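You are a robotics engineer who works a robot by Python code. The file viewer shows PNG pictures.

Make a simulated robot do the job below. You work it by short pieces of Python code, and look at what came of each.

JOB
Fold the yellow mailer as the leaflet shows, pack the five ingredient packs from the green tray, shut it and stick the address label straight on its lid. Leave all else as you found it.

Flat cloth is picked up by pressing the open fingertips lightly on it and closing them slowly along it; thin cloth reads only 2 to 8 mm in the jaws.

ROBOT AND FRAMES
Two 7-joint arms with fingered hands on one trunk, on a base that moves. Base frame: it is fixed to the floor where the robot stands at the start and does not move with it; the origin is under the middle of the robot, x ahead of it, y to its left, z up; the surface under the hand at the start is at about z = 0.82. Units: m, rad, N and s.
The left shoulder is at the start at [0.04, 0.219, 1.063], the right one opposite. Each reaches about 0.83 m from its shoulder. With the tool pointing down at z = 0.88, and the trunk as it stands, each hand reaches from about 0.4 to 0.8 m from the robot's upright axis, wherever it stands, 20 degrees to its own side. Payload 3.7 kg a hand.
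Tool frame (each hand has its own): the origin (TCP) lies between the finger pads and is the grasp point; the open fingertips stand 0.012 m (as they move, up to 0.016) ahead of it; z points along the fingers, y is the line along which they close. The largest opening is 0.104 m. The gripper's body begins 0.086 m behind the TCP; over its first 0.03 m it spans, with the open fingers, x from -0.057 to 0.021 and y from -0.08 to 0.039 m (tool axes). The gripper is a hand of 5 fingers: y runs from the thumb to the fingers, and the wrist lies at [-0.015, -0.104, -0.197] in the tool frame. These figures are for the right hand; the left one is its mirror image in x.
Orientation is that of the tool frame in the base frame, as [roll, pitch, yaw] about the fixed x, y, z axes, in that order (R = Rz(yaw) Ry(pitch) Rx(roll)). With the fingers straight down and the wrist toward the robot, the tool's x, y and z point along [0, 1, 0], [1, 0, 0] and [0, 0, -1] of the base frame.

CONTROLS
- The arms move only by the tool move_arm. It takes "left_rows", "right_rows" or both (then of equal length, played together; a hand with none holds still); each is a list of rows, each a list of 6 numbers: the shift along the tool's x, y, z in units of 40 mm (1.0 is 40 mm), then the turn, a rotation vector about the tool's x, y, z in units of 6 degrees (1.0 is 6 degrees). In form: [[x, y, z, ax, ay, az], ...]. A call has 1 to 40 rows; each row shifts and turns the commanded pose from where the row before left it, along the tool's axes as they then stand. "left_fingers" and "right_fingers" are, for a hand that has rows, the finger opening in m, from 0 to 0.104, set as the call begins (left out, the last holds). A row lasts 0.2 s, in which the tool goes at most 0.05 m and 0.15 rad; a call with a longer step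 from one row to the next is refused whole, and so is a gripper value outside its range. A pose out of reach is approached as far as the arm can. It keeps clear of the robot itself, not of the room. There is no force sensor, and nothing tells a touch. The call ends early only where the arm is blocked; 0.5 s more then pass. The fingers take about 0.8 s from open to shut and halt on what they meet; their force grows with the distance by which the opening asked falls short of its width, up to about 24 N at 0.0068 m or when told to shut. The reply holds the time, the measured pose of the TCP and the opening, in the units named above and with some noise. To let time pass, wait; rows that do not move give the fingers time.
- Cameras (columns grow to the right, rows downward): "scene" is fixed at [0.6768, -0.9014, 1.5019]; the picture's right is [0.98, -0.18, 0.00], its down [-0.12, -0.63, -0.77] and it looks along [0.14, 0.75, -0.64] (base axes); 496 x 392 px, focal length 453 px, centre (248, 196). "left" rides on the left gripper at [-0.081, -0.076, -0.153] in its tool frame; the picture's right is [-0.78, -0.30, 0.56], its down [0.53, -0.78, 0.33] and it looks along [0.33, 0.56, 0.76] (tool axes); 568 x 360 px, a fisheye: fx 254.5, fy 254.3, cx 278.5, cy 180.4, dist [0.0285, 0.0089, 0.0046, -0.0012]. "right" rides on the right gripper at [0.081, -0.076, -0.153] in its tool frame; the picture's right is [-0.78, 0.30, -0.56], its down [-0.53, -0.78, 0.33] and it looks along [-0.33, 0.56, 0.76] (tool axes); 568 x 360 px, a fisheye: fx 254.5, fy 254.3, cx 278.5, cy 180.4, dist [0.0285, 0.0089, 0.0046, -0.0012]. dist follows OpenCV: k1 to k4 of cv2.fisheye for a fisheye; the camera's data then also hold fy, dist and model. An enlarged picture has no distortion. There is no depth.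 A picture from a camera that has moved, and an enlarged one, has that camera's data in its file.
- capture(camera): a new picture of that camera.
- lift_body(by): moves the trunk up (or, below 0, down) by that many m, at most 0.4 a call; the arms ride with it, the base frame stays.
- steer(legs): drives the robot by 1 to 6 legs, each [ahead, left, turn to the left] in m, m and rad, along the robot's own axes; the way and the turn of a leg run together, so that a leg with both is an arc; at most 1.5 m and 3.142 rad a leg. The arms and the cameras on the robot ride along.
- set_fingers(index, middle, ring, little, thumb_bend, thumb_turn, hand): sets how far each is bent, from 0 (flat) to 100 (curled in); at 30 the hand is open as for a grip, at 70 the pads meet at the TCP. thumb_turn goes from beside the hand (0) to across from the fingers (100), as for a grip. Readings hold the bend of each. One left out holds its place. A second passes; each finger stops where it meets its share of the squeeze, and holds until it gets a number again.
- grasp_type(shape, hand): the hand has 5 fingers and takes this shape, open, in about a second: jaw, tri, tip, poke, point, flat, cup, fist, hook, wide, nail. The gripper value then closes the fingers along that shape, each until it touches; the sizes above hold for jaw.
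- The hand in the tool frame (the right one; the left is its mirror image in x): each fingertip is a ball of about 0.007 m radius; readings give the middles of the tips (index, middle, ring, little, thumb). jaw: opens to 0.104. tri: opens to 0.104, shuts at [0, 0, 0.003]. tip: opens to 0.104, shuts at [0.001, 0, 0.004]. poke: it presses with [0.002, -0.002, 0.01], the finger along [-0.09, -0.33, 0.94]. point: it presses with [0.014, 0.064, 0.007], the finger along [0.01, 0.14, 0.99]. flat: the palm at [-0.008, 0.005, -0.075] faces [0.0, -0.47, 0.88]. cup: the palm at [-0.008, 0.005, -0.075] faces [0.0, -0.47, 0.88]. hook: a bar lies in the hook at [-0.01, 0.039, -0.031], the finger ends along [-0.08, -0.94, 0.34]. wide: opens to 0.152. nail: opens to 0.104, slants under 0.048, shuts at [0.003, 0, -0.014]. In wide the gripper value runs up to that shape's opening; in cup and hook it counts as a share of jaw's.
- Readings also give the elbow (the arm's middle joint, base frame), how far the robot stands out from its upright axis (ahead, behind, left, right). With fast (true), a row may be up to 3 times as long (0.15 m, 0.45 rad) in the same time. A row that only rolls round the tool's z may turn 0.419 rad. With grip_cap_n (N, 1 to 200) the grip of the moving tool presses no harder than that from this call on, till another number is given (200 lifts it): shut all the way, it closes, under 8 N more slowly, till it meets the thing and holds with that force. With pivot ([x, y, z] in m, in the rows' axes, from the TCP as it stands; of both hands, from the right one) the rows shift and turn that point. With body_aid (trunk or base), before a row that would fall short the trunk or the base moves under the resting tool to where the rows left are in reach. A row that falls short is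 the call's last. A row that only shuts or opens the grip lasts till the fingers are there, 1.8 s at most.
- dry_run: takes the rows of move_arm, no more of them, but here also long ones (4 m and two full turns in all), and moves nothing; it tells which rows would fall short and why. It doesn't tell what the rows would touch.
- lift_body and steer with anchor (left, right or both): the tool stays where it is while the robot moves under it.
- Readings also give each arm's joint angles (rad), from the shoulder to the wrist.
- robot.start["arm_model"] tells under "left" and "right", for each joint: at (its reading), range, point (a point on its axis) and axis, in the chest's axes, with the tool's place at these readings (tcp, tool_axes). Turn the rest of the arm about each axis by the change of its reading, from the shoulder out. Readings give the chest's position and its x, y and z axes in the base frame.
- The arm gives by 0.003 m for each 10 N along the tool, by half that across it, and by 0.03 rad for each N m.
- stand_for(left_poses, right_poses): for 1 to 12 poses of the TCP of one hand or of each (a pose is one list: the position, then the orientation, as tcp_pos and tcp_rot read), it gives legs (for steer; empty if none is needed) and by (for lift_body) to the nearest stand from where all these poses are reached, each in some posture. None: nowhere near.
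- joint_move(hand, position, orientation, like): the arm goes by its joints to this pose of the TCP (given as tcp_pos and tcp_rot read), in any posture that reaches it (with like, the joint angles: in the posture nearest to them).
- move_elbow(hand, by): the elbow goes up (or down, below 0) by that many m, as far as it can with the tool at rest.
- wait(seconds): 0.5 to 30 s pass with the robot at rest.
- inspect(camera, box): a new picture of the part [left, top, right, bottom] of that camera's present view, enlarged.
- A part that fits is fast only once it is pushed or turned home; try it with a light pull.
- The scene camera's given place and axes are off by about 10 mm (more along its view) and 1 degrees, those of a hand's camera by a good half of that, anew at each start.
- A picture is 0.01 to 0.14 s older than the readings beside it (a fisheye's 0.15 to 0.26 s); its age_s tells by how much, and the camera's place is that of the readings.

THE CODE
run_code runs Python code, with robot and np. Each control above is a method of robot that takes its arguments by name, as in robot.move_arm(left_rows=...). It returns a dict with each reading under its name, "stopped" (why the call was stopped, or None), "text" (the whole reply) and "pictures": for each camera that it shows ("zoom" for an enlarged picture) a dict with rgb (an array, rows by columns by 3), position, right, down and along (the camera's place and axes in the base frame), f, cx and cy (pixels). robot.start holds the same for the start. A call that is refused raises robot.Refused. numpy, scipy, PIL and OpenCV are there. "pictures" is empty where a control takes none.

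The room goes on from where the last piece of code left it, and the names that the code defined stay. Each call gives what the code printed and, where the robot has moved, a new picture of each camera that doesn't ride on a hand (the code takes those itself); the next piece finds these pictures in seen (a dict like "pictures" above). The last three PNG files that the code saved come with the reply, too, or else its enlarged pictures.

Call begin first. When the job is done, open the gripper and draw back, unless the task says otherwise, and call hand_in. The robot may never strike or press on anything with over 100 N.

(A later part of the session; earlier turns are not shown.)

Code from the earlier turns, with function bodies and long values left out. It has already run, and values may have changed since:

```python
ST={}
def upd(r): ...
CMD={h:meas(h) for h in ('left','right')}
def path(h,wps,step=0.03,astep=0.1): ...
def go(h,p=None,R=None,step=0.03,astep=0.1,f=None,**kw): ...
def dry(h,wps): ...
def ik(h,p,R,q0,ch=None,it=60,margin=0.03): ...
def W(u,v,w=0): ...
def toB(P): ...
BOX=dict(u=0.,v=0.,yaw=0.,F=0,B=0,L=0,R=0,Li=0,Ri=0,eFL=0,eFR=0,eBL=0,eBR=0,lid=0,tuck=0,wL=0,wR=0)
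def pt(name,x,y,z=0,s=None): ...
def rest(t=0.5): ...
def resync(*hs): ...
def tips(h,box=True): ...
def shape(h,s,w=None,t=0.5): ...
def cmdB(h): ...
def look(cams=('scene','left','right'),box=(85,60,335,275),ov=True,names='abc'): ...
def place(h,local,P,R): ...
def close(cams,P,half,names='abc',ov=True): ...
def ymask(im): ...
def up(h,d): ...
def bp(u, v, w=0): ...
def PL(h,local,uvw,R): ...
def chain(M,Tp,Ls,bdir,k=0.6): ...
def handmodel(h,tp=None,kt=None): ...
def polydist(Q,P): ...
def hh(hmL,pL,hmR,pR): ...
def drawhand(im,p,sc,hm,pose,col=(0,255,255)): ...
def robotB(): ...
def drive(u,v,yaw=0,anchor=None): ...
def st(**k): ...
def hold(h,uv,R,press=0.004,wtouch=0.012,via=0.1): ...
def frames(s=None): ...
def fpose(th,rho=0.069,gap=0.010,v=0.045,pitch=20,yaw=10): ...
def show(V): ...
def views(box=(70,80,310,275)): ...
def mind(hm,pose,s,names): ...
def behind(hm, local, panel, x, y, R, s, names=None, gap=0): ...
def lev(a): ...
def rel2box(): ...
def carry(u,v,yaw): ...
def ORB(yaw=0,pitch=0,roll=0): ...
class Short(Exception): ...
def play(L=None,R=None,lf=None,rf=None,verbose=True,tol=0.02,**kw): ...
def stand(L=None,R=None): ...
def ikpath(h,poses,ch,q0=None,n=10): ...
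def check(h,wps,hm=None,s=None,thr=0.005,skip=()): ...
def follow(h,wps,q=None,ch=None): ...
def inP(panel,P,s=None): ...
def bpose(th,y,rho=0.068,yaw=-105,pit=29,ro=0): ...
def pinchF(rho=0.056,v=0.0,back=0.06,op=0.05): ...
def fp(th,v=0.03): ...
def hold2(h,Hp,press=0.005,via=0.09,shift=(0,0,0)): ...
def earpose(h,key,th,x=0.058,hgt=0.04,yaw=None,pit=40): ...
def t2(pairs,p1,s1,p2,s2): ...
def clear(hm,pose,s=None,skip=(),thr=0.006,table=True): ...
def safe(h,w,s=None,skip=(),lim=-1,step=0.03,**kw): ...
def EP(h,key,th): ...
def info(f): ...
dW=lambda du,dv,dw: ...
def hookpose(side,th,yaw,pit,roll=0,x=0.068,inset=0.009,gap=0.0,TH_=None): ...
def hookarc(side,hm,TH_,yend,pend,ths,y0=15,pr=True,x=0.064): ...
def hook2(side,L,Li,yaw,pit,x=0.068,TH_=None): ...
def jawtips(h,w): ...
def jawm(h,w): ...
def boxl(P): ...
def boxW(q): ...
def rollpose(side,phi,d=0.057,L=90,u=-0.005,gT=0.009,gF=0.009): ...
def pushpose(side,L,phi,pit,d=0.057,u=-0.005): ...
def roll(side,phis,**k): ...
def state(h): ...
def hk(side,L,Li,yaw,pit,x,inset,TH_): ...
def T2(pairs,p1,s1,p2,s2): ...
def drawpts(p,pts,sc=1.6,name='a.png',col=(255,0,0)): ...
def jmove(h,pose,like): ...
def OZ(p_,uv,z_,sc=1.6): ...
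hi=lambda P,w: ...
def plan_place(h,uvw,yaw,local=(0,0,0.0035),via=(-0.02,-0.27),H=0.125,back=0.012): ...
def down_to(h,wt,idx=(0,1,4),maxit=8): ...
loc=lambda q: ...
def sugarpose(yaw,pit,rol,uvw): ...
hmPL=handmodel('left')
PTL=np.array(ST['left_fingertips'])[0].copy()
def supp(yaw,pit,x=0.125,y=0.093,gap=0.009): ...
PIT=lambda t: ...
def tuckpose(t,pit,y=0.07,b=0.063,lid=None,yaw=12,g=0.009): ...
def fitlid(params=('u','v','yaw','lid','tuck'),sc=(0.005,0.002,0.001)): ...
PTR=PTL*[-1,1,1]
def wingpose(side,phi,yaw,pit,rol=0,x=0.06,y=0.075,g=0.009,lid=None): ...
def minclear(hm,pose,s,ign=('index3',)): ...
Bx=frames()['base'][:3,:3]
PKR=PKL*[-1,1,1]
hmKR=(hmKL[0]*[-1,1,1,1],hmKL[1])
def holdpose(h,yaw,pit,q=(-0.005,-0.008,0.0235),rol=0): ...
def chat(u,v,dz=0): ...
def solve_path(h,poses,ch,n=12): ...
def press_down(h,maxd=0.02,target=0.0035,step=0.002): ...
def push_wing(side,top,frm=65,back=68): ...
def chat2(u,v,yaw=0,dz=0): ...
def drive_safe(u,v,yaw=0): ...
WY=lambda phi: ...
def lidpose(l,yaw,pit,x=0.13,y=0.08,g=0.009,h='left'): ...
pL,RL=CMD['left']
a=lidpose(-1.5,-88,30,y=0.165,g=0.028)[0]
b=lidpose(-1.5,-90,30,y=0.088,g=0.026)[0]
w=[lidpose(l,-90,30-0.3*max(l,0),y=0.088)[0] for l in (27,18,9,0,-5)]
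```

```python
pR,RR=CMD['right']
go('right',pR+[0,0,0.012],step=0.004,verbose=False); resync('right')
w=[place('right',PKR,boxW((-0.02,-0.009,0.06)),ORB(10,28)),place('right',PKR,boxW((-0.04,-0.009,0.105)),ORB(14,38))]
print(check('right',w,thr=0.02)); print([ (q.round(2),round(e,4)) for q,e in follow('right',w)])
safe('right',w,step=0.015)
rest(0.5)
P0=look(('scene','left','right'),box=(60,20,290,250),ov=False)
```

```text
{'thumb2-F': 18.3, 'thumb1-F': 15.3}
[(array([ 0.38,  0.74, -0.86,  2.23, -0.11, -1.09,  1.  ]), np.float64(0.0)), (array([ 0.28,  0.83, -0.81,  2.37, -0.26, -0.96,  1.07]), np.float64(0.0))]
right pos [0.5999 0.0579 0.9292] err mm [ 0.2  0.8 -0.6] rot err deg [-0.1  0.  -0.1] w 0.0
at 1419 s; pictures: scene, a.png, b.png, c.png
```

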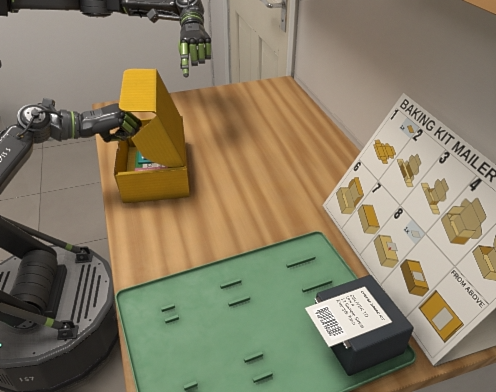

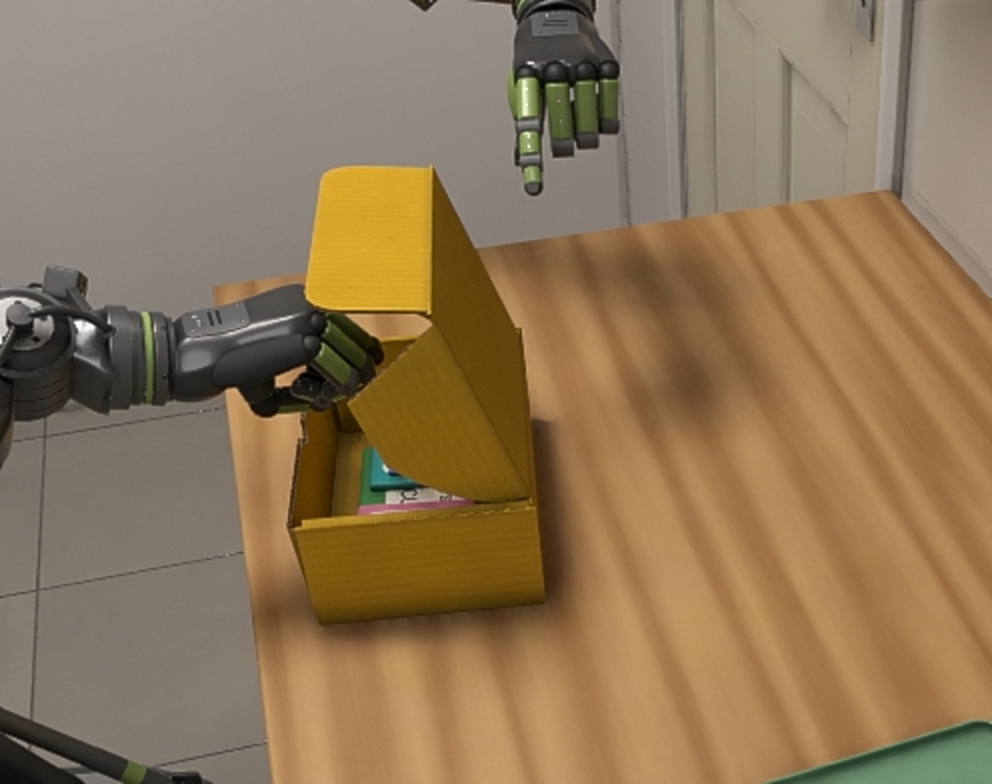

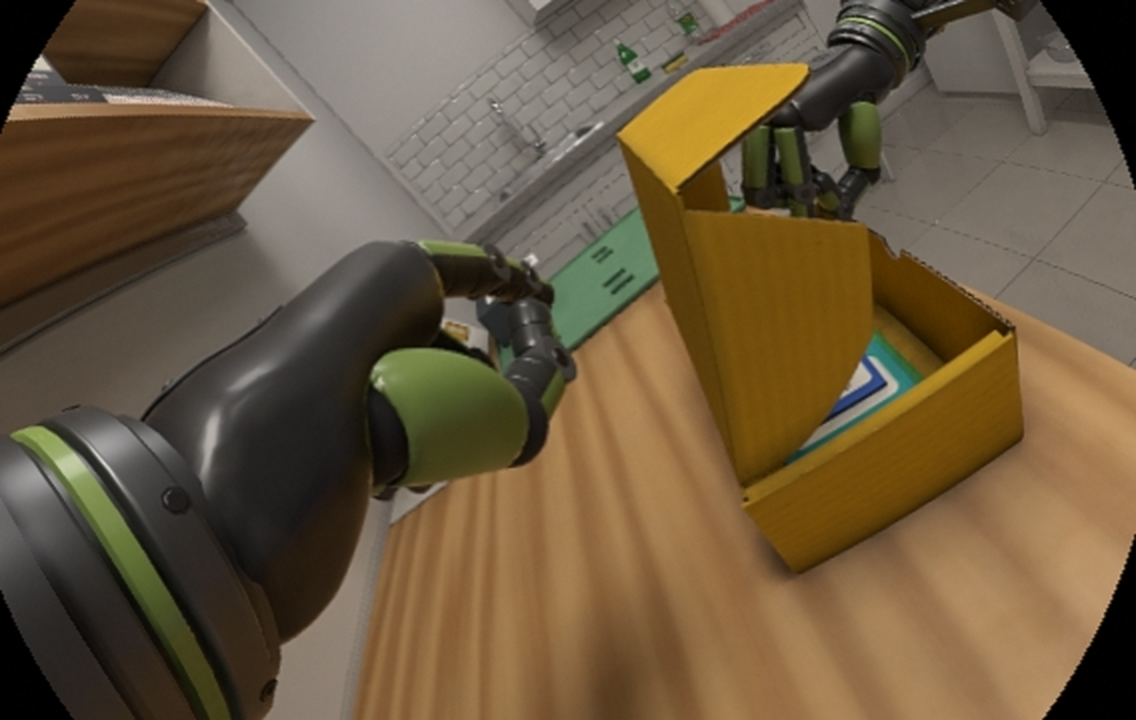

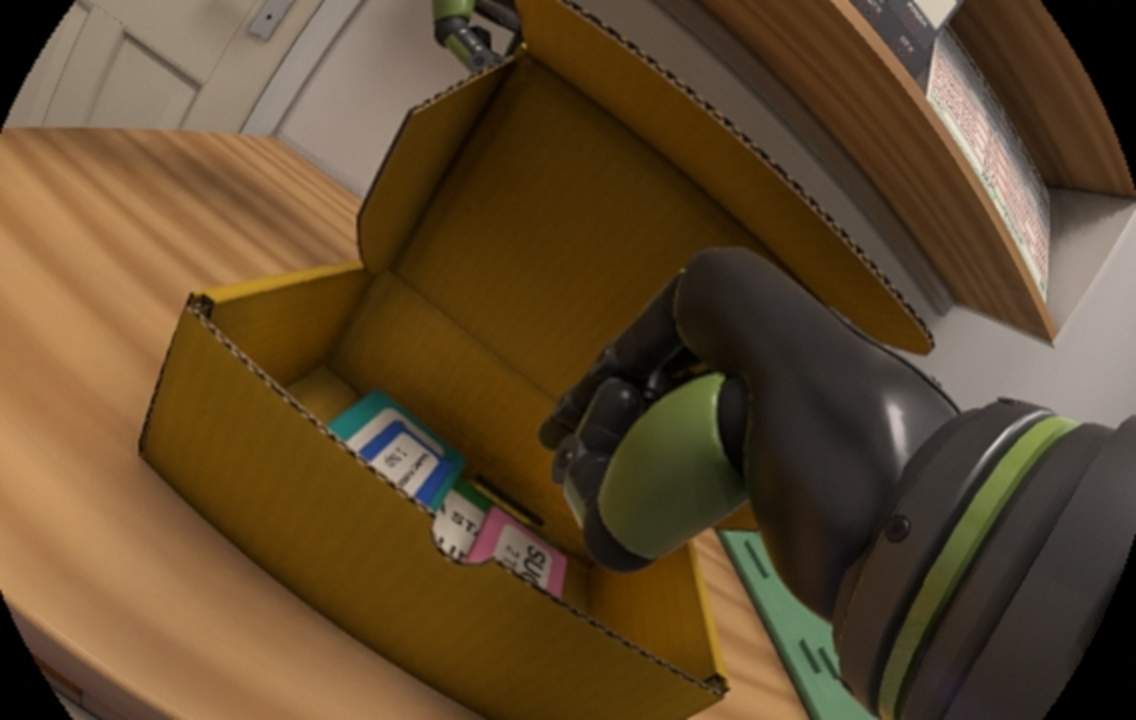

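```python
fitlid(('u','v','yaw','lid','tuck'),sc=(0.008,0.004,0.002,0.001))
fitlid(('u','v','yaw','lid','tuck','F'),sc=(0.002,0.001))
Bx=frames()['base'][:3,:3]
def strad(l,t,w=0.046,b=0.044,y=0.0,gT=0.009,gF=0.009,pit=None):
    s=st(lid=l,tuck=t); J=jawtips('right',w); TH=J[4]; P=pt('tuck',b,y,-gT,s)
    if pit is None:
        lo,hi=-40,75
        for _ in range(30):
            m=(lo+hi)/2; p,R=place('right',TH,P,ORB(0,m)); z=max(inP('lid',p+R@J[i],s)[2] for i in (0,1))
            if z>-gF: lo=m
            else: hi=m
        pit=m
    return place('right',TH,P,ORB(0,pit)),s,pit
hmS=jawm('right',0.046)
for l,t in ((47,68),(50,80),(53,92),(57,100),(62,100),(67,100),(70,99)):
    p,s,pit=strad(l,t); tip=boxl(pt('tuck',0.075,0,0,s))
    print(l,t,'pit',round(pit,1),'tip',tip.round(4),'a',round(0.15-inP('lid',p[0]+p[1]@jawtips('right',0.046)[1],s)[0],4),clear(hmS,p,s,thr=0.012))
print('front top',boxl(pt('F',0.082,0,0)),'hinge',boxl(pt('lid',0,0,0)))
def backpose(yaw,pit,y=0.03,w=0.05,g=0.009,rol=0): 
    return place('left',PTL,boxW((0.0765-0.0015+g,y,w)),ORB(yaw,pit,rol))
for y in (0.0,0.04,0.07):
    res=[]
    for yaw in (-90,-100,-110,-120):
        for pit in (10,25,40):
            for rol in (0,):
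                p=backpose(yaw,pit,y,0.06); m=minclear(hmPL,p,st(lid=45)); res.append((m[1],yaw,pit,m[0]))
    res.sort(reverse=True); print(y,res)
```

```text
{'u': -0.019, 'v': 0.0325, 'yaw': -8.8, 'lid': 18.0, 'tuck': 67.8} inliers<1.5mm 0.37 of 559
{'u': -0.0203, 'v': 0.0328, 'yaw': -9.1, 'lid': 17.5, 'tuck': 68.7, 'F': 87.2} inliers<1.5mm 0.38 of 551
47 68 pit 8.9 tip [-0.1059 -0.      0.1469] a 0.0141 {'middle3-lid': 0.0, 'ring3-lid': 2.6, 'index3-lid': 0.4, 'middle3-tuck': 9.3, 'ring3-tuck': 9.8, 'index3-tuck': 10.3, 'thumb3-tuck': -1.0}
50 80 pit 18.9 tip [-0.0999  0.      0.1247] a 0.0165 {'middle3-lid': -0.0, 'ring3-lid': 2.4, 'index3-lid': 0.5, 'middle3-tuck': 11.6, 'ring3-tuck': 11.6, 'thumb3-tuck': -1.0}
53 92 pit 26.5 tip [-0.0897  0.      0.1057] a 0.0213 {'middle3-lid': 0.0, 'ring3-lid': 2.3, 'index3-lid': 0.6, 'little3-lid': 11.2, 'thumb3-tuck': -1.0}
57 100 pit 31.8 tip [-0.0815 -0.      0.0897] a 0.0264 {'middle3-lid': -0.0, 'ring3-lid': 2.2, 'index3-lid': 0.6, 'little3-lid': 10.9, 'thumb3-tuck': -1.0}
62 100 pit 36.8 tip [-0.0816  0.      0.0762] a 0.0264 {'middle3-lid': 0.0, 'ring3-lid': 2.2, 'index3-lid': 0.6, 'little3-lid': 10.9, 'thumb3-tuck': -1.0}
67 100 pit 41.8 tip [-0.0805 -0.      0.0626] a 0.0264 {'thumb3-F': 4.1, 'middle3-lid': -0.0, 'ring3-lid': 2.2, 'index3-lid': 0.6, 'little3-lid': 10.9, 'thumb3-tuck': -1.0}
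70 99 pit 44.7 tip [-0.0806 -0.      0.0548] a 0.0257 {'thumb3-F': -3.2, 'middle3-lid': 0.0, 'ring3-lid': 2.2, 'index3-lid': 0.6, 'little3-lid': 10.9, 'thumb3-tuck': -1.0}
front top [-0.0805 -0.      0.0819] hinge [ 0.0739 -0.      0.082 ]
0.0 [(5.7, -120, 40, 'index2-B'), (4.2, -120, 25, 'index2-B'), (3.9, -110, 40, 'thumb2-B'), (3.1, -110, 25, 'index2-B'), (2.4, -120, 10, 'index2-B'), (1.9, -110, 10, 'index2-B'), (-3.1, -100, 10, 'thumb2-lid'), (-6.4, -100, 25, 'thumb2-B'), (-6.5, -100, 40, 'thumb2-B'), (-9.2, -90, 10, 'thumb2-lid'), (-11.2, -90, 25, 'thumb1-lid'), (-11.8, -90, 40, 'thumb1-B')]
0.04 [(5.7, -120, 40, 'index2-B'), (4.2, -120, 25, 'index2-B'), (3.9, -110, 40, 'thumb2-B'), (3.1, -110, 25, 'index2-B'), (2.4, -120, 10, 'index2-B'), (1.9, -110, 10, 'index2-B'), (-3.1, -100, 10, 'thumb2-lid'), (-6.5, -100, 40, 'thumb2-B'), (-6.5, -100, 25, 'thumb2-L'), (-9.2, -90, 25, 'thumb2-wL'), (-9.2, -90, 10, 'thumb2-lid'), (-9.8, -90, 40, 'thumb2-L')]
0.07 [(5.7, -120, 40, 'index2-B'), (4.2, -110, 40, 'index2-B'), (4.2, -120, 25, 'index2-B'), (2.5, -110, 25, 'thumb2-L'), (2.4, -120, 10, 'index2-B'), (0.5, -110, 10, 'thumb2-L'), (-3.8, -100, 40, 'thumb3-L'), (-4.3, -100, 10, 'thumb2-L'), (-5.4, -100, 25, 'thumb3-L'), (-6.2, -90, 10, 'thumb3-Li'), (-8.3, -90, 40, 'thumb3-eBL'), (-8.7, -90, 25, 'thumb3-B')]
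at 1419 s; pictures: none, as the robot has not moved
```

```python
BOX.update(F=83.5,u=-0.0195)
res=[]
for yaw in (-95,-102,-110):
    for pit in (10,25,40):
        p=backpose(yaw,pit,0.104,0.062); m=minclear(hmPL,p,st(lid=45)); res.append((m[1],yaw,pit,m[0]))
res.sort(reverse=True); print(res)
SP=[strad(l,t,y=0.05,b=0.042)[0] for l,t in ((47,68),(50,80),(53,92),(57,100),(62,100),(66,100))]
SP=[(SP[0][0]-SP[0][1][:,2]*0.03,SP[0][1])]+SP+[place('right',jawtips('right',0.046)[1],pt('lid',0.12,0.05,-0.009,st(lid=90)),ORB(0,35))]
BP=backpose(-102,20,0.104,0.062); print(hh(hmPL,BP,hmS,SP[0]),hh(hmPL,BP,hmS,SP[-1]))
for uv in [(-0.48,0.235,-11,0.0),(-0.48,0.235,-11,0.05),(-0.52,0.235,-22,0.05),(-0.50,0.30,-25,0.05),(-0.52,0.18,-25,0.0),(-0.52,0.3,-35,0.03)]:
    ch=chat2(*uv); b=solve_path('right',SP,ch,8); l=solve_path('left',[BP],ch,6)
    print(uv,b[:1],[x[:2] for x in l[:1]])
w=[place('right',PKR,boxW((-0.075,-0.03,0.115)),ORB(22,42)),place('right',PKR,boxW((-0.10,-0.12,0.12)),ORB(25,42)),place('right',PKR,boxW((-0.11,-0.22,0.13)),ORB(20,40))]
print(check('right',w,thr=0.02)); print([ (q.round(2),round(e,4)) for q,e in follow('right',w)]); print(dry('right',w)[:200])
```

```text
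[(3.7, -110, 40, 'index2-L'), (3.2, -110, 25, 'index2-B'), (2.1, -102, 25, 'index2-L'), (2.0, -110, 10, 'index2-B'), (1.7, -102, 40, 'index2-L'), (1.6, -102, 10, 'index2-B'), (1.2, -95, 10, 'index2-B'), (0.4, -95, 25, 'index2-L'), (-0.1, -95, 40, 'index2-L')]
(155, 'index1', 'index3') (123, 'index3', 'index3')
(-0.48, 0.235, -11, 0.0) [] []
(-0.48, 0.235, -11, 0.05) [(np.float64(0.18), array([ 1.14,  0.53, -1.17,  2.24,  0.59, -1.83,  1.32]), array([ 0.79,  0.56, -1.7 ,  2.16, -0.54, -1.63,  1.64]))] []
(-0.52, 0.235, -22, 0.05) [(np.float64(0.17), array([ 0.81,  0.03, -0.8 ,  1.93,  0.18, -1.84,  0.69]), array([ 0.36,  0.27, -1.12,  1.94, -0.61, -1.13,  1.1 ]))] []
(-0.5, 0.3, -25, 0.05) [(np.float64(0.36), array([ 1.05,  0.37, -1.03,  2.  ,  0.55, -1.65,  0.94]), array([ 0.57,  0.51, -1.31,  2.02, -0.5 , -1.13,  1.32]))] []
(-0.52, 0.18, -25, 0.0) [(np.float64(0.18), array([ 1.21, -0.01, -1.1 ,  1.82,  0.52, -1.83,  1.07]), array([ 0.9 ,  0.15, -1.61,  1.94, -0.35, -1.54,  1.45]))] [(np.float64(0.44), array([ 1.23,  0.56, -1.34,  0.47,  2.4 , -1.47, -1.79]))]
(-0.52, 0.3, -35, 0.03) [(np.float64(0.33), array([ 0.98,  0.01, -0.87,  1.76,  0.41, -1.67,  0.63]), array([ 0.46,  0.24, -1.1 ,  1.88, -0.38, -0.96,  0.93]))] [(np.float64(0.53), array([ 1.07,  0.57, -0.99,  0.56,  2.13, -1.33, -1.66]))]
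{}
[(array([ 0.07,  1.06, -0.67,  2.44, -0.36, -0.67,  1.22]), np.float64(0.0001)), (array([-0.82,  1.34,  0.21,  2.39, -0.86, -0.32,  1.92]), np.float64(0.0001)), (array([-1.12,  1.08,  0.73,  2.26, -1.05,  0.06,  2.16]), np.float64(0.0002))]
every row is in reach
right fingertips at the last pose, as now bent (base frame): [[0.521, -0.147, 0.953], [0.49, -0.169, 0.988], [0.488, -0.186, 0.992], [0.486, -0.199, 0.996], [0.49, -0.153, 0.984]
at 1419 s; pictures: scene
```

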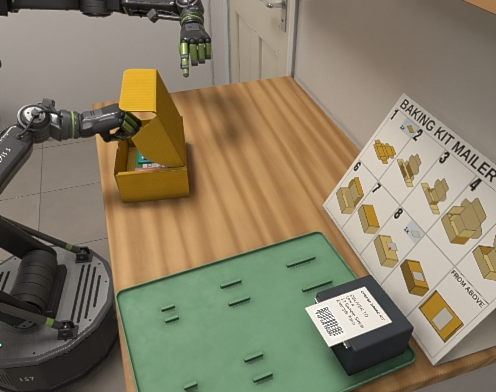

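```python
hmBL=jawm('left',0.09); JL=jawtips('left',0.09)
def backpose(yaw,pit,y=0.10,w=0.066,g=0.009,rol=0): 
    return place('left',JL[0],boxW((0.0765-0.002+g,y,w)),ORB(yaw,pit,rol))
ch=chat2(-0.50,0.27,-18,0.05)
for yaw in (-40,-55,-70,-82):
    for pit in (-10,5,20):
        p=backpose(yaw,pit); c=clear(hmBL,p,st(lid=45),thr=0.006); l=solve_path('left',[p],ch,5)
        print(yaw,pit,c,hh(hmBL,p,hmS,SP[0])[0],hh(hmBL,p,hmS,SP[-1])[0],[x[:2] for x in l[:1]])
print(solve_path('right',SP,ch,10)[:2])
```

```text
-40 -10 {'index2-B': 2.8, 'index3-B': 0.1, 'index2-lid': 3.4, 'index3-lid': 4.2} 24 85 [(np.float64(0.57), array([ 0.85,  0.24, -0.75,  1.4 ,  0.65, -1.44,  0.15]))]
-40 5 {'index2-B': -0.1, 'index3-B': 0.1, 'index2-lid': -0.0, 'index3-lid': 1.2} 43 61 [(np.float64(0.92), array([ 0.96,  0.53, -1.18,  1.6 ,  0.73, -0.96,  0.5 ]))]
-40 20 {'index2-B': -3.7, 'index3-B': -2.3, 'index1-lid': 3.7, 'index2-lid': -3.9, 'index3-lid': -1.6, 'index1-wL': 5.1, 'index2-wL': 1.7, 'index3-wL': 4.8, 'index2-Li': 3.1, 'index3-Li': 5.8} 78 58 [(np.float64(0.84), array([ 0.81,  0.61, -1.18,  1.67,  0.4 , -0.66,  0.7 ]))]
-55 -10 {'index2-B': 1.8, 'index3-B': 0.1, 'index2-lid': 2.4, 'index3-lid': 3.2} 53 101 [(np.float64(0.04), array([ 1.84,  0.19, -2.52,  1.29, -0.81,  0.4 ,  2.96]))]
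-55 5 {'index2-B': -0.4, 'index3-B': 0.1, 'index2-lid': -0.1, 'index3-lid': 0.9} 85 96 [(np.float64(0.92), array([ 0.93,  0.52, -1.06,  1.46,  1.03, -0.92, -0.04]))]
-55 20 {'index2-B': -3.0, 'index3-B': -1.9, 'index1-lid': 5.4, 'index2-lid': -3.1, 'index3-lid': -1.2, 'index2-wL': 1.5, 'index3-wL': 4.6, 'index2-Li': 2.3, 'index3-Li': 5.4} 114 104 [(np.float64(0.88), array([ 0.61,  0.48, -0.72,  1.52,  0.98, -0.74, -0.3 ]))]
-70 -10 {'index2-B': 0.6, 'index3-B': 0.1, 'index2-lid': 1.3, 'index3-lid': 2.1} 82 116 [(np.float64(0.71), array([ 1.06,  0.31, -0.96,  1.13,  1.14, -1.29, -0.46]))]
-70 5 {'index2-B': -0.7, 'index3-B': 0.1, 'index2-lid': -0.2, 'index3-lid': 0.7} 113 115 [(np.float64(0.94), array([ 1.14,  0.53, -1.34,  1.26,  1.56, -0.8 , -0.52]))]
-70 20 {'index2-B': -2.1, 'index3-B': -1.2, 'index2-lid': -2.1, 'index3-lid': -0.6, 'index2-wL': 1.8, 'index3-wL': 4.7, 'index2-Li': 2.2, 'index3-Li': 5.3} 125 114 [(np.float64(0.87), array([ 0.74,  0.47, -0.76,  1.28,  1.46, -0.84, -0.84]))]
-82 -10 {'index2-B': -0.3, 'index3-B': 0.1, 'index2-lid': 0.3, 'index3-lid': 1.2} 104 115 [(np.float64(0.65), array([ 1.46,  0.33, -1.78,  0.96, -1.18,  0.95,  2.36]))]
-82 5 {'index2-B': -0.9, 'index3-B': -0.1, 'index2-lid': -0.3, 'index3-lid': 0.5} 119 116 [(np.float64(0.65), array([ 0.88,  0.25, -0.58,  1.04,  1.19, -1.3 , -0.97]))]
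-82 20 {'index2-B': -1.4, 'index3-B': -0.6, 'index2-lid': -1.1, 'index3-lid': 0.0, 'index2-wL': 2.4, 'index3-wL': 5.0, 'index2-Li': 2.7, 'index3-Li': 5.5} 134 118 [(np.float64(0.83), array([ 0.9 ,  0.43, -0.89,  1.  , -1.36,  0.98,  1.93]))]
[(np.float64(0.06), array([ 0.47, -0.34, -0.31,  2.09, -0.31, -1.87,  0.01]), array([-0.21, -0.1 , -0.44,  2.08, -0.49, -0.7 ,  0.29]))]
at 1419 s; pictures: none, as the robot has not moved
```

```python
safe('right',w,step=0.02)
print(ST['right_joint angles'])
LP=lambda l: (np.interp(l,[15,35,60],[-88,-80,-66]),np.interp(l,[15,35,60],[24,19,16]))
for l in (17,30,45,60): 
    p,s=lidpose(l,*LP(l),y=0.085); print(l,clear(hmPL,p,s,thr=0.004))
w=[lidpose(l,*LP(l),y=0.085)[0] for l in (8,17,27,37,45)]
print(dry('left',w)[:22])
play(L=path('left',w,step=0.006,astep=0.05)); rest(0.8)
BOX.update(lid=44); fitlid(('u','v','yaw','lid','tuck'),sc=(0.006,0.003,0.001))
P0=look(('scene','left','right'),box=(60,20,290,250),ov=True)
```

```text
right pos [ 0.5202 -0.1507  0.9542] err mm [ 2.2 -0.9 -0.6] rot err deg [-0.1  0.1  0. ] w 0.0
[-1.161, 1.107, 0.747, 2.267, -0.737, 0.03, 1.862]
17 {'index2-lid': 3.9, 'index3-lid': 0.0}
30 {'index3-lid': -0.0}
45 {'index3-lid': 0.0}
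60 {'index3-lid': -0.0}
every row is in reach

left pos [0.6288 0.2144 0.9829] err mm [1.  0.9 0.7] rot err deg [-0.4  0.  -0.1] w 0.0
{'u': -0.0239, 'v': 0.0354, 'yaw': -8.0, 'lid': 40.1, 'tuck': 67.2} inliers<1.5mm 0.51 of 528
at 1429 s; pictures: scene, a.png, b.png, c.png
```

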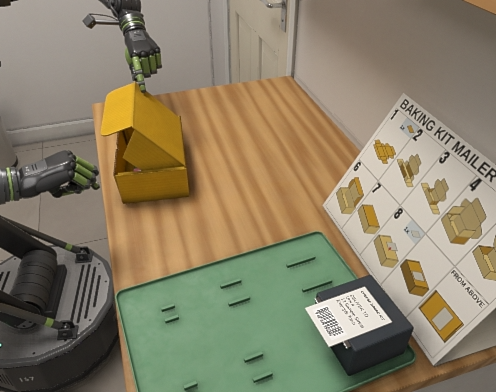

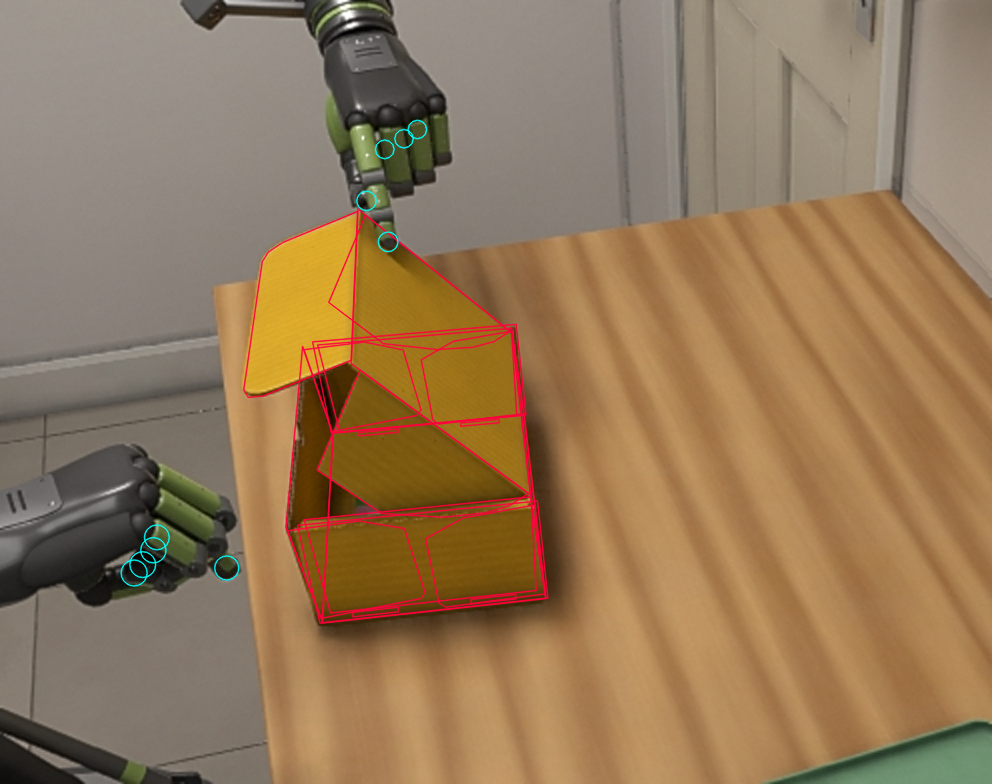

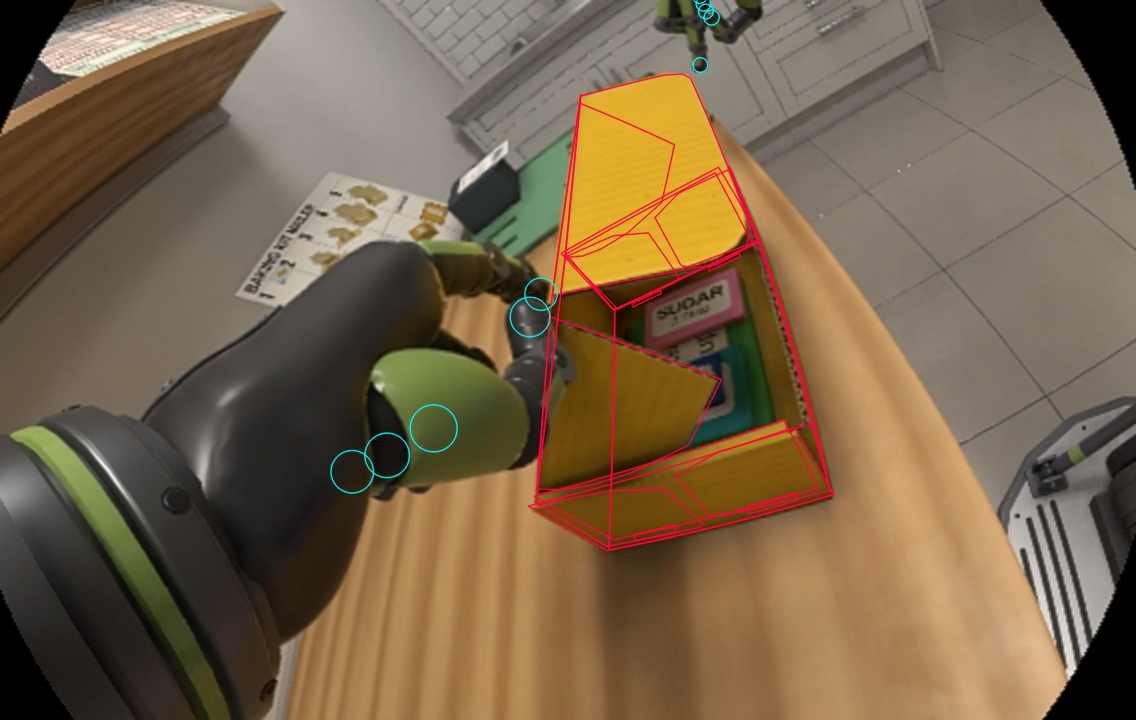

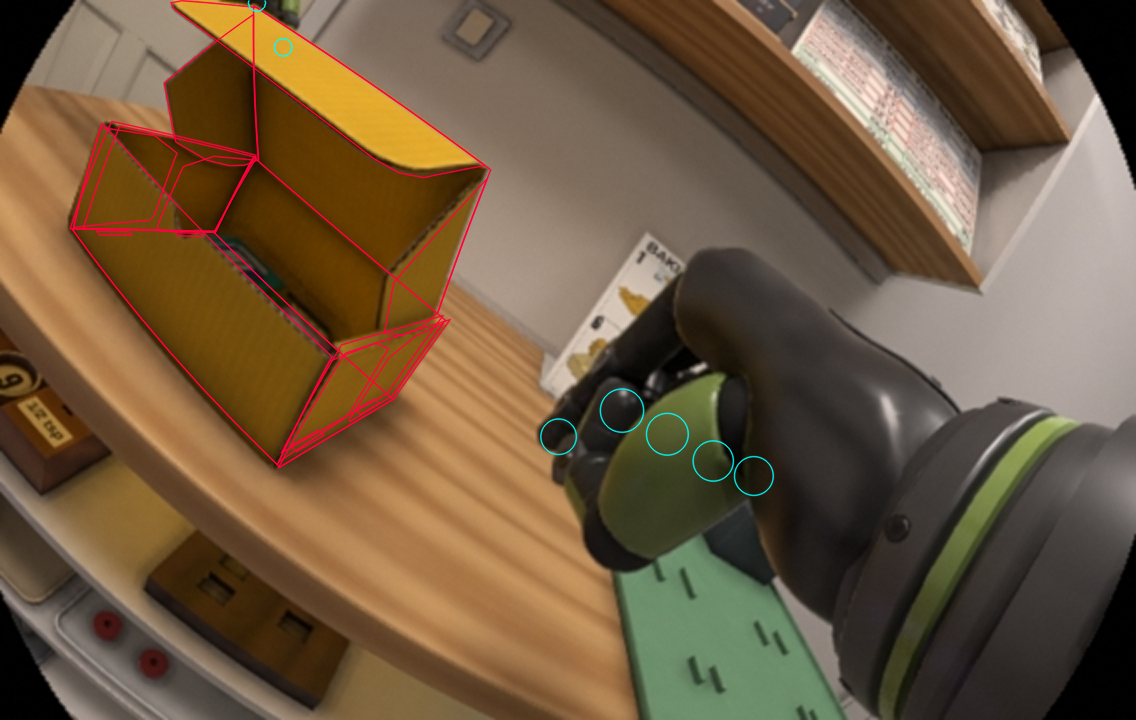

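```python
w=[lidpose(l,*LP(l),y=0.085,g=0.008)[0] for l in (47,53,58,63)]
play(L=path('left',w,step=0.005,astep=0.05)); rest(1.0)
BOX.update(lid=61); fitlid(('u','v','yaw','lid','tuck','F','B'),sc=(0.004,0.002,0.001))
P1=look(('scene','left'),box=(90,70,230,210),ov=True,names='ab')
w=[lidpose(l,*LP(l),y=0.085)[0] for l in (54,45,36,28)]
play(L=path('left',w,step=0.008,astep=0.05)); rest(1.0)
BOX.update(lid=46); fitlid(('u','v','yaw','lid','tuck','F','B'),sc=(0.01,0.004,0.002,0.001))
P0=look(('right',),ov=True,names='c')
```

```text
left pos [0.5851 0.215  0.9523] err mm [-0.5 -1.   1.2] rot err deg [ 0.   0.2 -0.3] w 0.0
{'u': -0.0291, 'v': 0.038, 'yaw': -5.2, 'lid': 57.6, 'tuck': 67.5, 'F': 81.5, 'B': 92.7} inliers<1.5mm 0.56 of 400
left pos [0.6473 0.2147 1.0015] err mm [ 1.6 -1.3  1.5] rot err deg [ 0.   0.1 -0.2] w 0.0956
{'u': -0.0315, 'v': 0.0375, 'yaw': -5.0, 'lid': 40.2, 'tuck': 66.7, 'F': 92.9, 'B': 90.8} inliers<1.5mm 0.49 of 495
at 1437 s; pictures: scene, a.png, b.png, c.png
```

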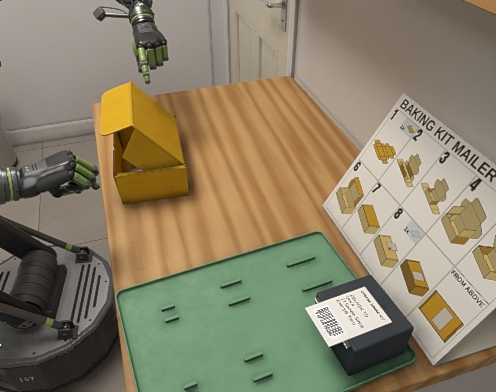

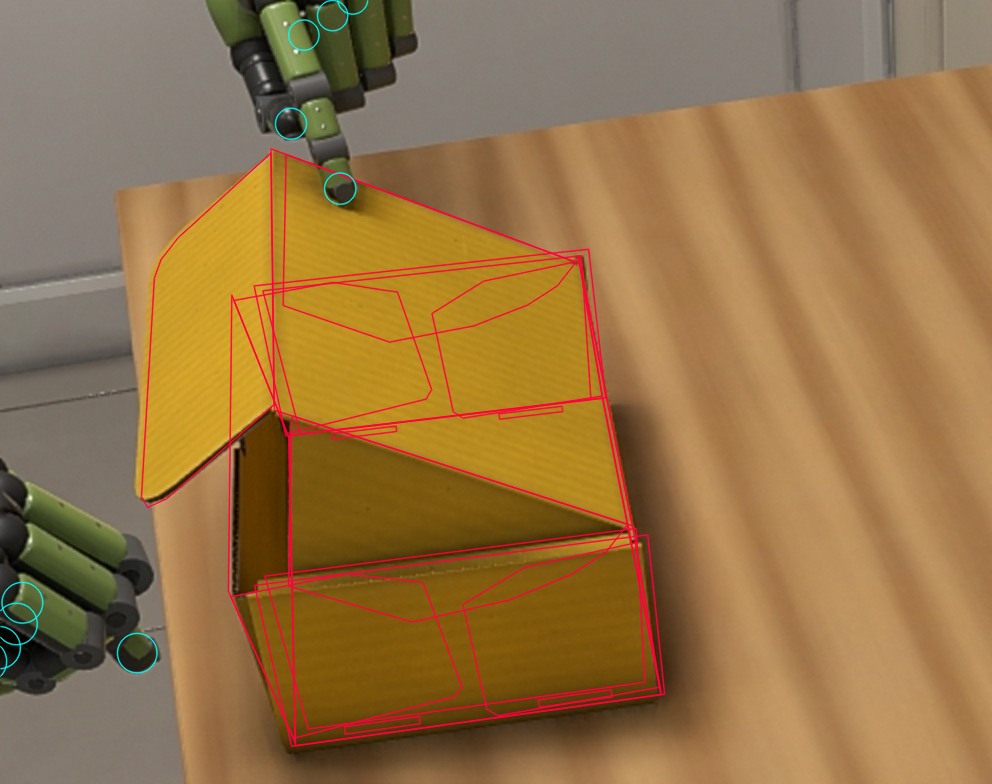

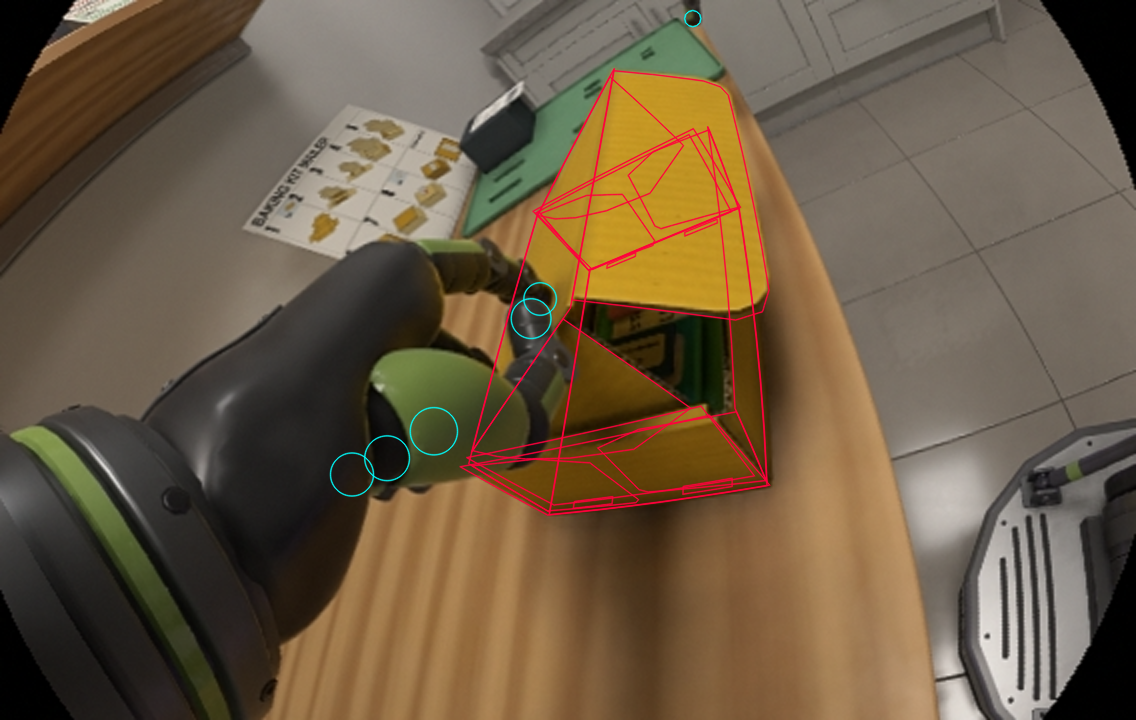

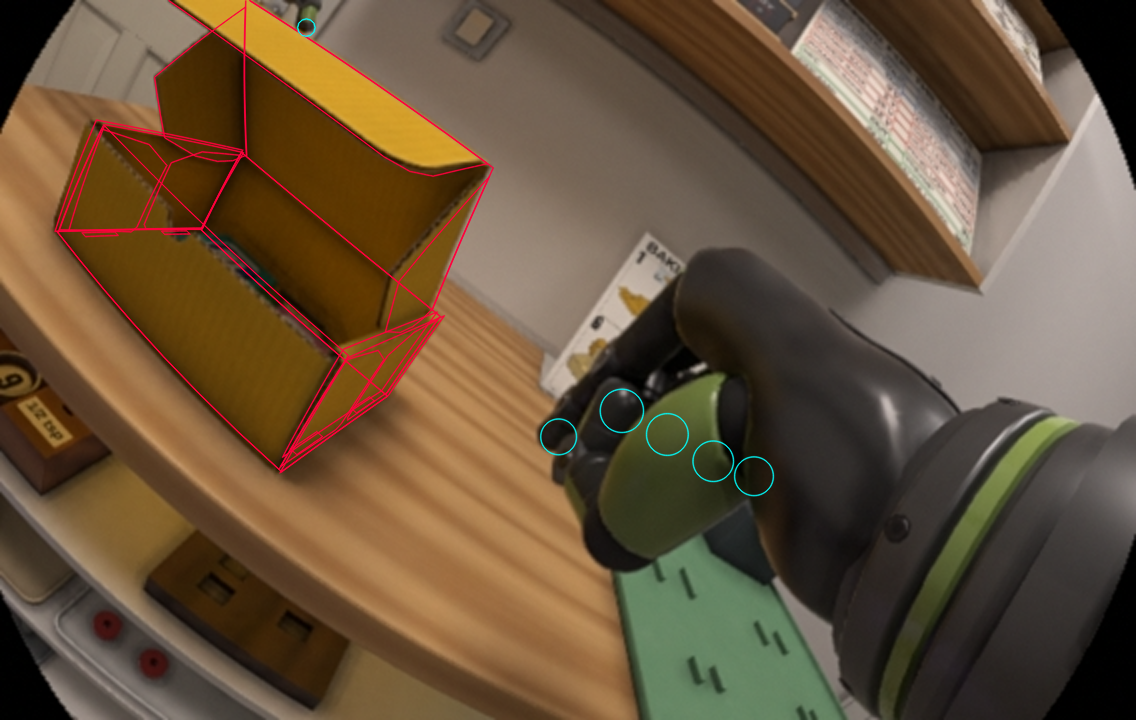

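```python
BOX.update(F=82,B=92.3); fitlid(('u','v','yaw','lid','tuck'),sc=(0.003,0.0015,0.001)); Bx=frames()['base'][:3,:3]
LT=((40,67,16),(47,76,19),(52,88,24),(56,100,None),(61,100,None),(65,100,None))
def mkSP(y=0.04,b=0.042):
    S=[strad(l,t,y=y,b=b,gT=0.010,pit=p)[0] for l,t,p in LT]
    return [(S[0][0]+[0,0,0.02],S[0][1])]+S
SP=mkSP()+[place('right',jawtips('right',0.046)[1],pt('lid',0.12,0.04,-0.009,st(lid=90)),ORB(0,35))]
for (l,t,p) in LT:
    P,s,pit=strad(l,t,y=0.04,b=0.042,gT=0.01,pit=p); print(l,t,round(pit,1),boxl(pt('tuck',0.075,0,0,s)).round(4),clear(hmS,P,s,thr=0.008))
BP=backpose(-62,0); print(clear(hmBL,BP),[hh(hmBL,BP,hmS,x)[0] for x in SP])
for uv in [(-0.56,0.2,-10,0.05),(-0.58,0.2,-10,0.05),(-0.60,0.18,-8,0.05),(-0.58,0.25,-18,0.05),(-0.58,0.12,0,0.05)]:
    ch=chat2(*uv); b=solve_path('right',SP,ch,10); l=solve_path('left',[BP],ch,6)
    print(uv,b[:1],[x[:2] for x in l[:1]])
```

```text
{'u': -0.0299, 'v': 0.0369, 'yaw': -5.4, 'lid': 38.4, 'tuck': 67.5} inliers<1.5mm 0.51 of 500
40 67 16 [-0.0985  0.      0.1681] {'thumb3-tuck': 0.0}
47 76 19 [-0.1017 -0.      0.1364] {'middle3-lid': 4.9, 'ring3-lid': 7.2, 'index3-lid': 5.5, 'thumb3-tuck': -0.0}
52 88 24 [-0.0945 -0.      0.1101] {'middle3-lid': 1.6, 'ring3-lid': 3.9, 'index3-lid': 2.2, 'thumb3-tuck': -0.0}
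56 100 27.7 [-0.0821 -0.      0.0911] {'middle3-lid': 0.0, 'ring3-lid': 2.3, 'index3-lid': 0.6, 'thumb3-tuck': -0.0}
61 100 32.7 [-0.0823 -0.      0.0775] {'middle3-lid': -0.0, 'ring3-lid': 2.3, 'index3-lid': 0.6, 'thumb3-tuck': -0.0}
65 100 36.7 [-0.0817  0.      0.0667] {'middle3-lid': 0.0, 'ring3-lid': 2.3, 'index3-lid': 0.6, 'thumb3-tuck': -0.0}
{'index2-B': 0.8, 'index3-B': 0.6, 'index2-lid': 1.2, 'index3-lid': 2.0} [101, 99, 102, 101, 100, 104, 109, 118]
(-0.56, 0.2, -10, 0.05) [(np.float64(0.4), array([ 1.53,  0.51, -1.6 ,  2.05,  0.59, -1.47,  1.53]), array([ 1.15,  0.42, -1.96,  1.99, -0.28, -1.56,  1.9 ]))] [(np.float64(0.76), array([ 1.  ,  0.36, -0.93,  1.11,  1.22, -1.09, -0.52]))]
(-0.58, 0.2, -10, 0.05) [(np.float64(0.39), array([ 1.13,  0.41, -1.15,  1.98,  0.39, -1.61,  1.15]), array([ 0.77,  0.46, -1.48,  1.93, -0.45, -1.37,  1.52]))] [(np.float64(0.71), array([ 1.05,  0.31, -0.94,  0.97,  1.26, -1.08, -0.6 ]))]
(-0.6, 0.18, -8, 0.05) [(np.float64(0.45), array([ 1.27,  0.42, -1.3 ,  1.9 ,  0.45, -1.56,  1.27]), array([ 0.92,  0.42, -1.63,  1.86, -0.36, -1.43,  1.65]))] [(np.float64(0.24), array([ 0.97, -0.16,  0.25,  0.77,  0.27, -1.41, -1.09]))]
(-0.58, 0.25, -18, 0.05) [(np.float64(0.54), array([ 1.36,  0.45, -1.4 ,  1.89,  0.55, -1.36,  1.23]), array([ 0.95,  0.47, -1.65,  1.88, -0.37, -1.24,  1.63]))] [(np.float64(0.91), array([ 1.34,  0.51, -1.61,  1.1 ,  1.69, -0.72, -0.38]))]
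(-0.58, 0.12, 0, 0.05) [(np.float64(0.21), array([ 0.6 , -0.1 , -0.56,  2.  , -0.32, -1.8 ,  0.51]), array([ 0.16,  0.12, -0.83,  1.9 , -0.83, -1.18,  1.02]))] [(np.float64(0.64), array([ 1.22,  0.23, -1.23,  0.75, -1.51,  1.01,  2.28]))]
at 1437 s; pictures: none, as the robot has not moved
```

```python
upd(robot.lift_body(by=0.05)); rest(0.5); resync()
drive_safe(-0.76,0.22,-11)
shape('left','jaw',0.09); shape('right','jaw',0.046)
print(np.round(ST['right_fingertips'],4),np.round(jawtips('right',0.046),4))
ST_=(-0.575,0.22); dS=W(*ST_)-W(*robotB()); ch=chat(*ST_)
preR=(SP[0][0]+dW(-0.02,0,0.015),SP[0][1]); preL=(BP[0]+dW(-0.02,0.09,0.08),BP[1])
qL,eL=ik('left',*preL,[1.05,0.4,-1.0,1.1,1.26,-1.08,-0.55],ch); qR,eR=ik('right',*preR,[1.4,0.48,-1.45,2.0,0.55,-1.5,1.4],ch)
print(qL.round(2),eL,qR.round(2),eR, clear(hmS,preR,thr=0.03),clear(hmBL,preL,thr=0.03))
print(toB(preR[0]-dS),toB(preL[0]-dS),toB(CMD['right'][0]),toB(CMD['left'][0]))
print(hh(hmBL,(preL[0]-dS,preL[1]),hmS,CMD['right']),hh(hmBL,(preL[0]-dS,preL[1]),hmS,(preR[0]-dS,preR[1])))
assert eL<1e-3 and eR<1e-3
jmove('left',(preL[0]-dS,preL[1]),qL)
jmove('right',(preR[0]-dS,preR[1]),qR)
drive_safe(*ST_,-11)
rest(0.5); resync()
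fitlid(('u','v','yaw','lid','tuck'),sc=(0.004,0.002,0.001))
P0=look(('scene','left','right'),box=(60,20,290,250),ov=True)
```

```text
drive None [-0.7633  0.2237] -11.079537379296893
[[ 0.006   0.0308  0.0039]
 [-0.0106  0.0301  0.0042]
 [-0.0272  0.0308  0.0001]
 [-0.0431  0.0327 -0.0123]
 [-0.0003 -0.0325  0.0028]] [[ 0.0061  0.0304  0.0039]
 [-0.0116  0.0295  0.0035]
 [-0.0271  0.0307  0.0009]
 [-0.0425  0.0338 -0.0121]
 [-0.0002 -0.0311  0.0034]]
[ 1.08  0.62 -0.91  1.34  1.37 -1.22 -0.47] 3.900626850847754e-06 [ 1.42  0.53 -1.43  2.06  0.58 -1.52  1.39] 3.301816684804396e-06 {} {}
[-0.2759  0.0845  0.2352] [-0.1601  0.2722  0.1493] [-0.4505 -0.1818  0.1811] [-0.282   0.1676  0.2284]
(466, 'index1', 'index3') (147, 'cam', 'cam')
None [1.068, 0.623, -0.887, 1.354, 1.367, -1.232, -0.466]
None [1.372, 0.522, -1.368, 2.082, 0.555, -1.562, 1.354]
drive None [-0.5797  0.2164] -11.079537379296893
{'u': -0.0288, 'v': 0.0369, 'yaw': -5.4, 'lid': 39.3, 'tuck': 68.7} inliers<1.5mm 0.52 of 489
at 1467 s; pictures: scene, a.png, b.png, c.png
```

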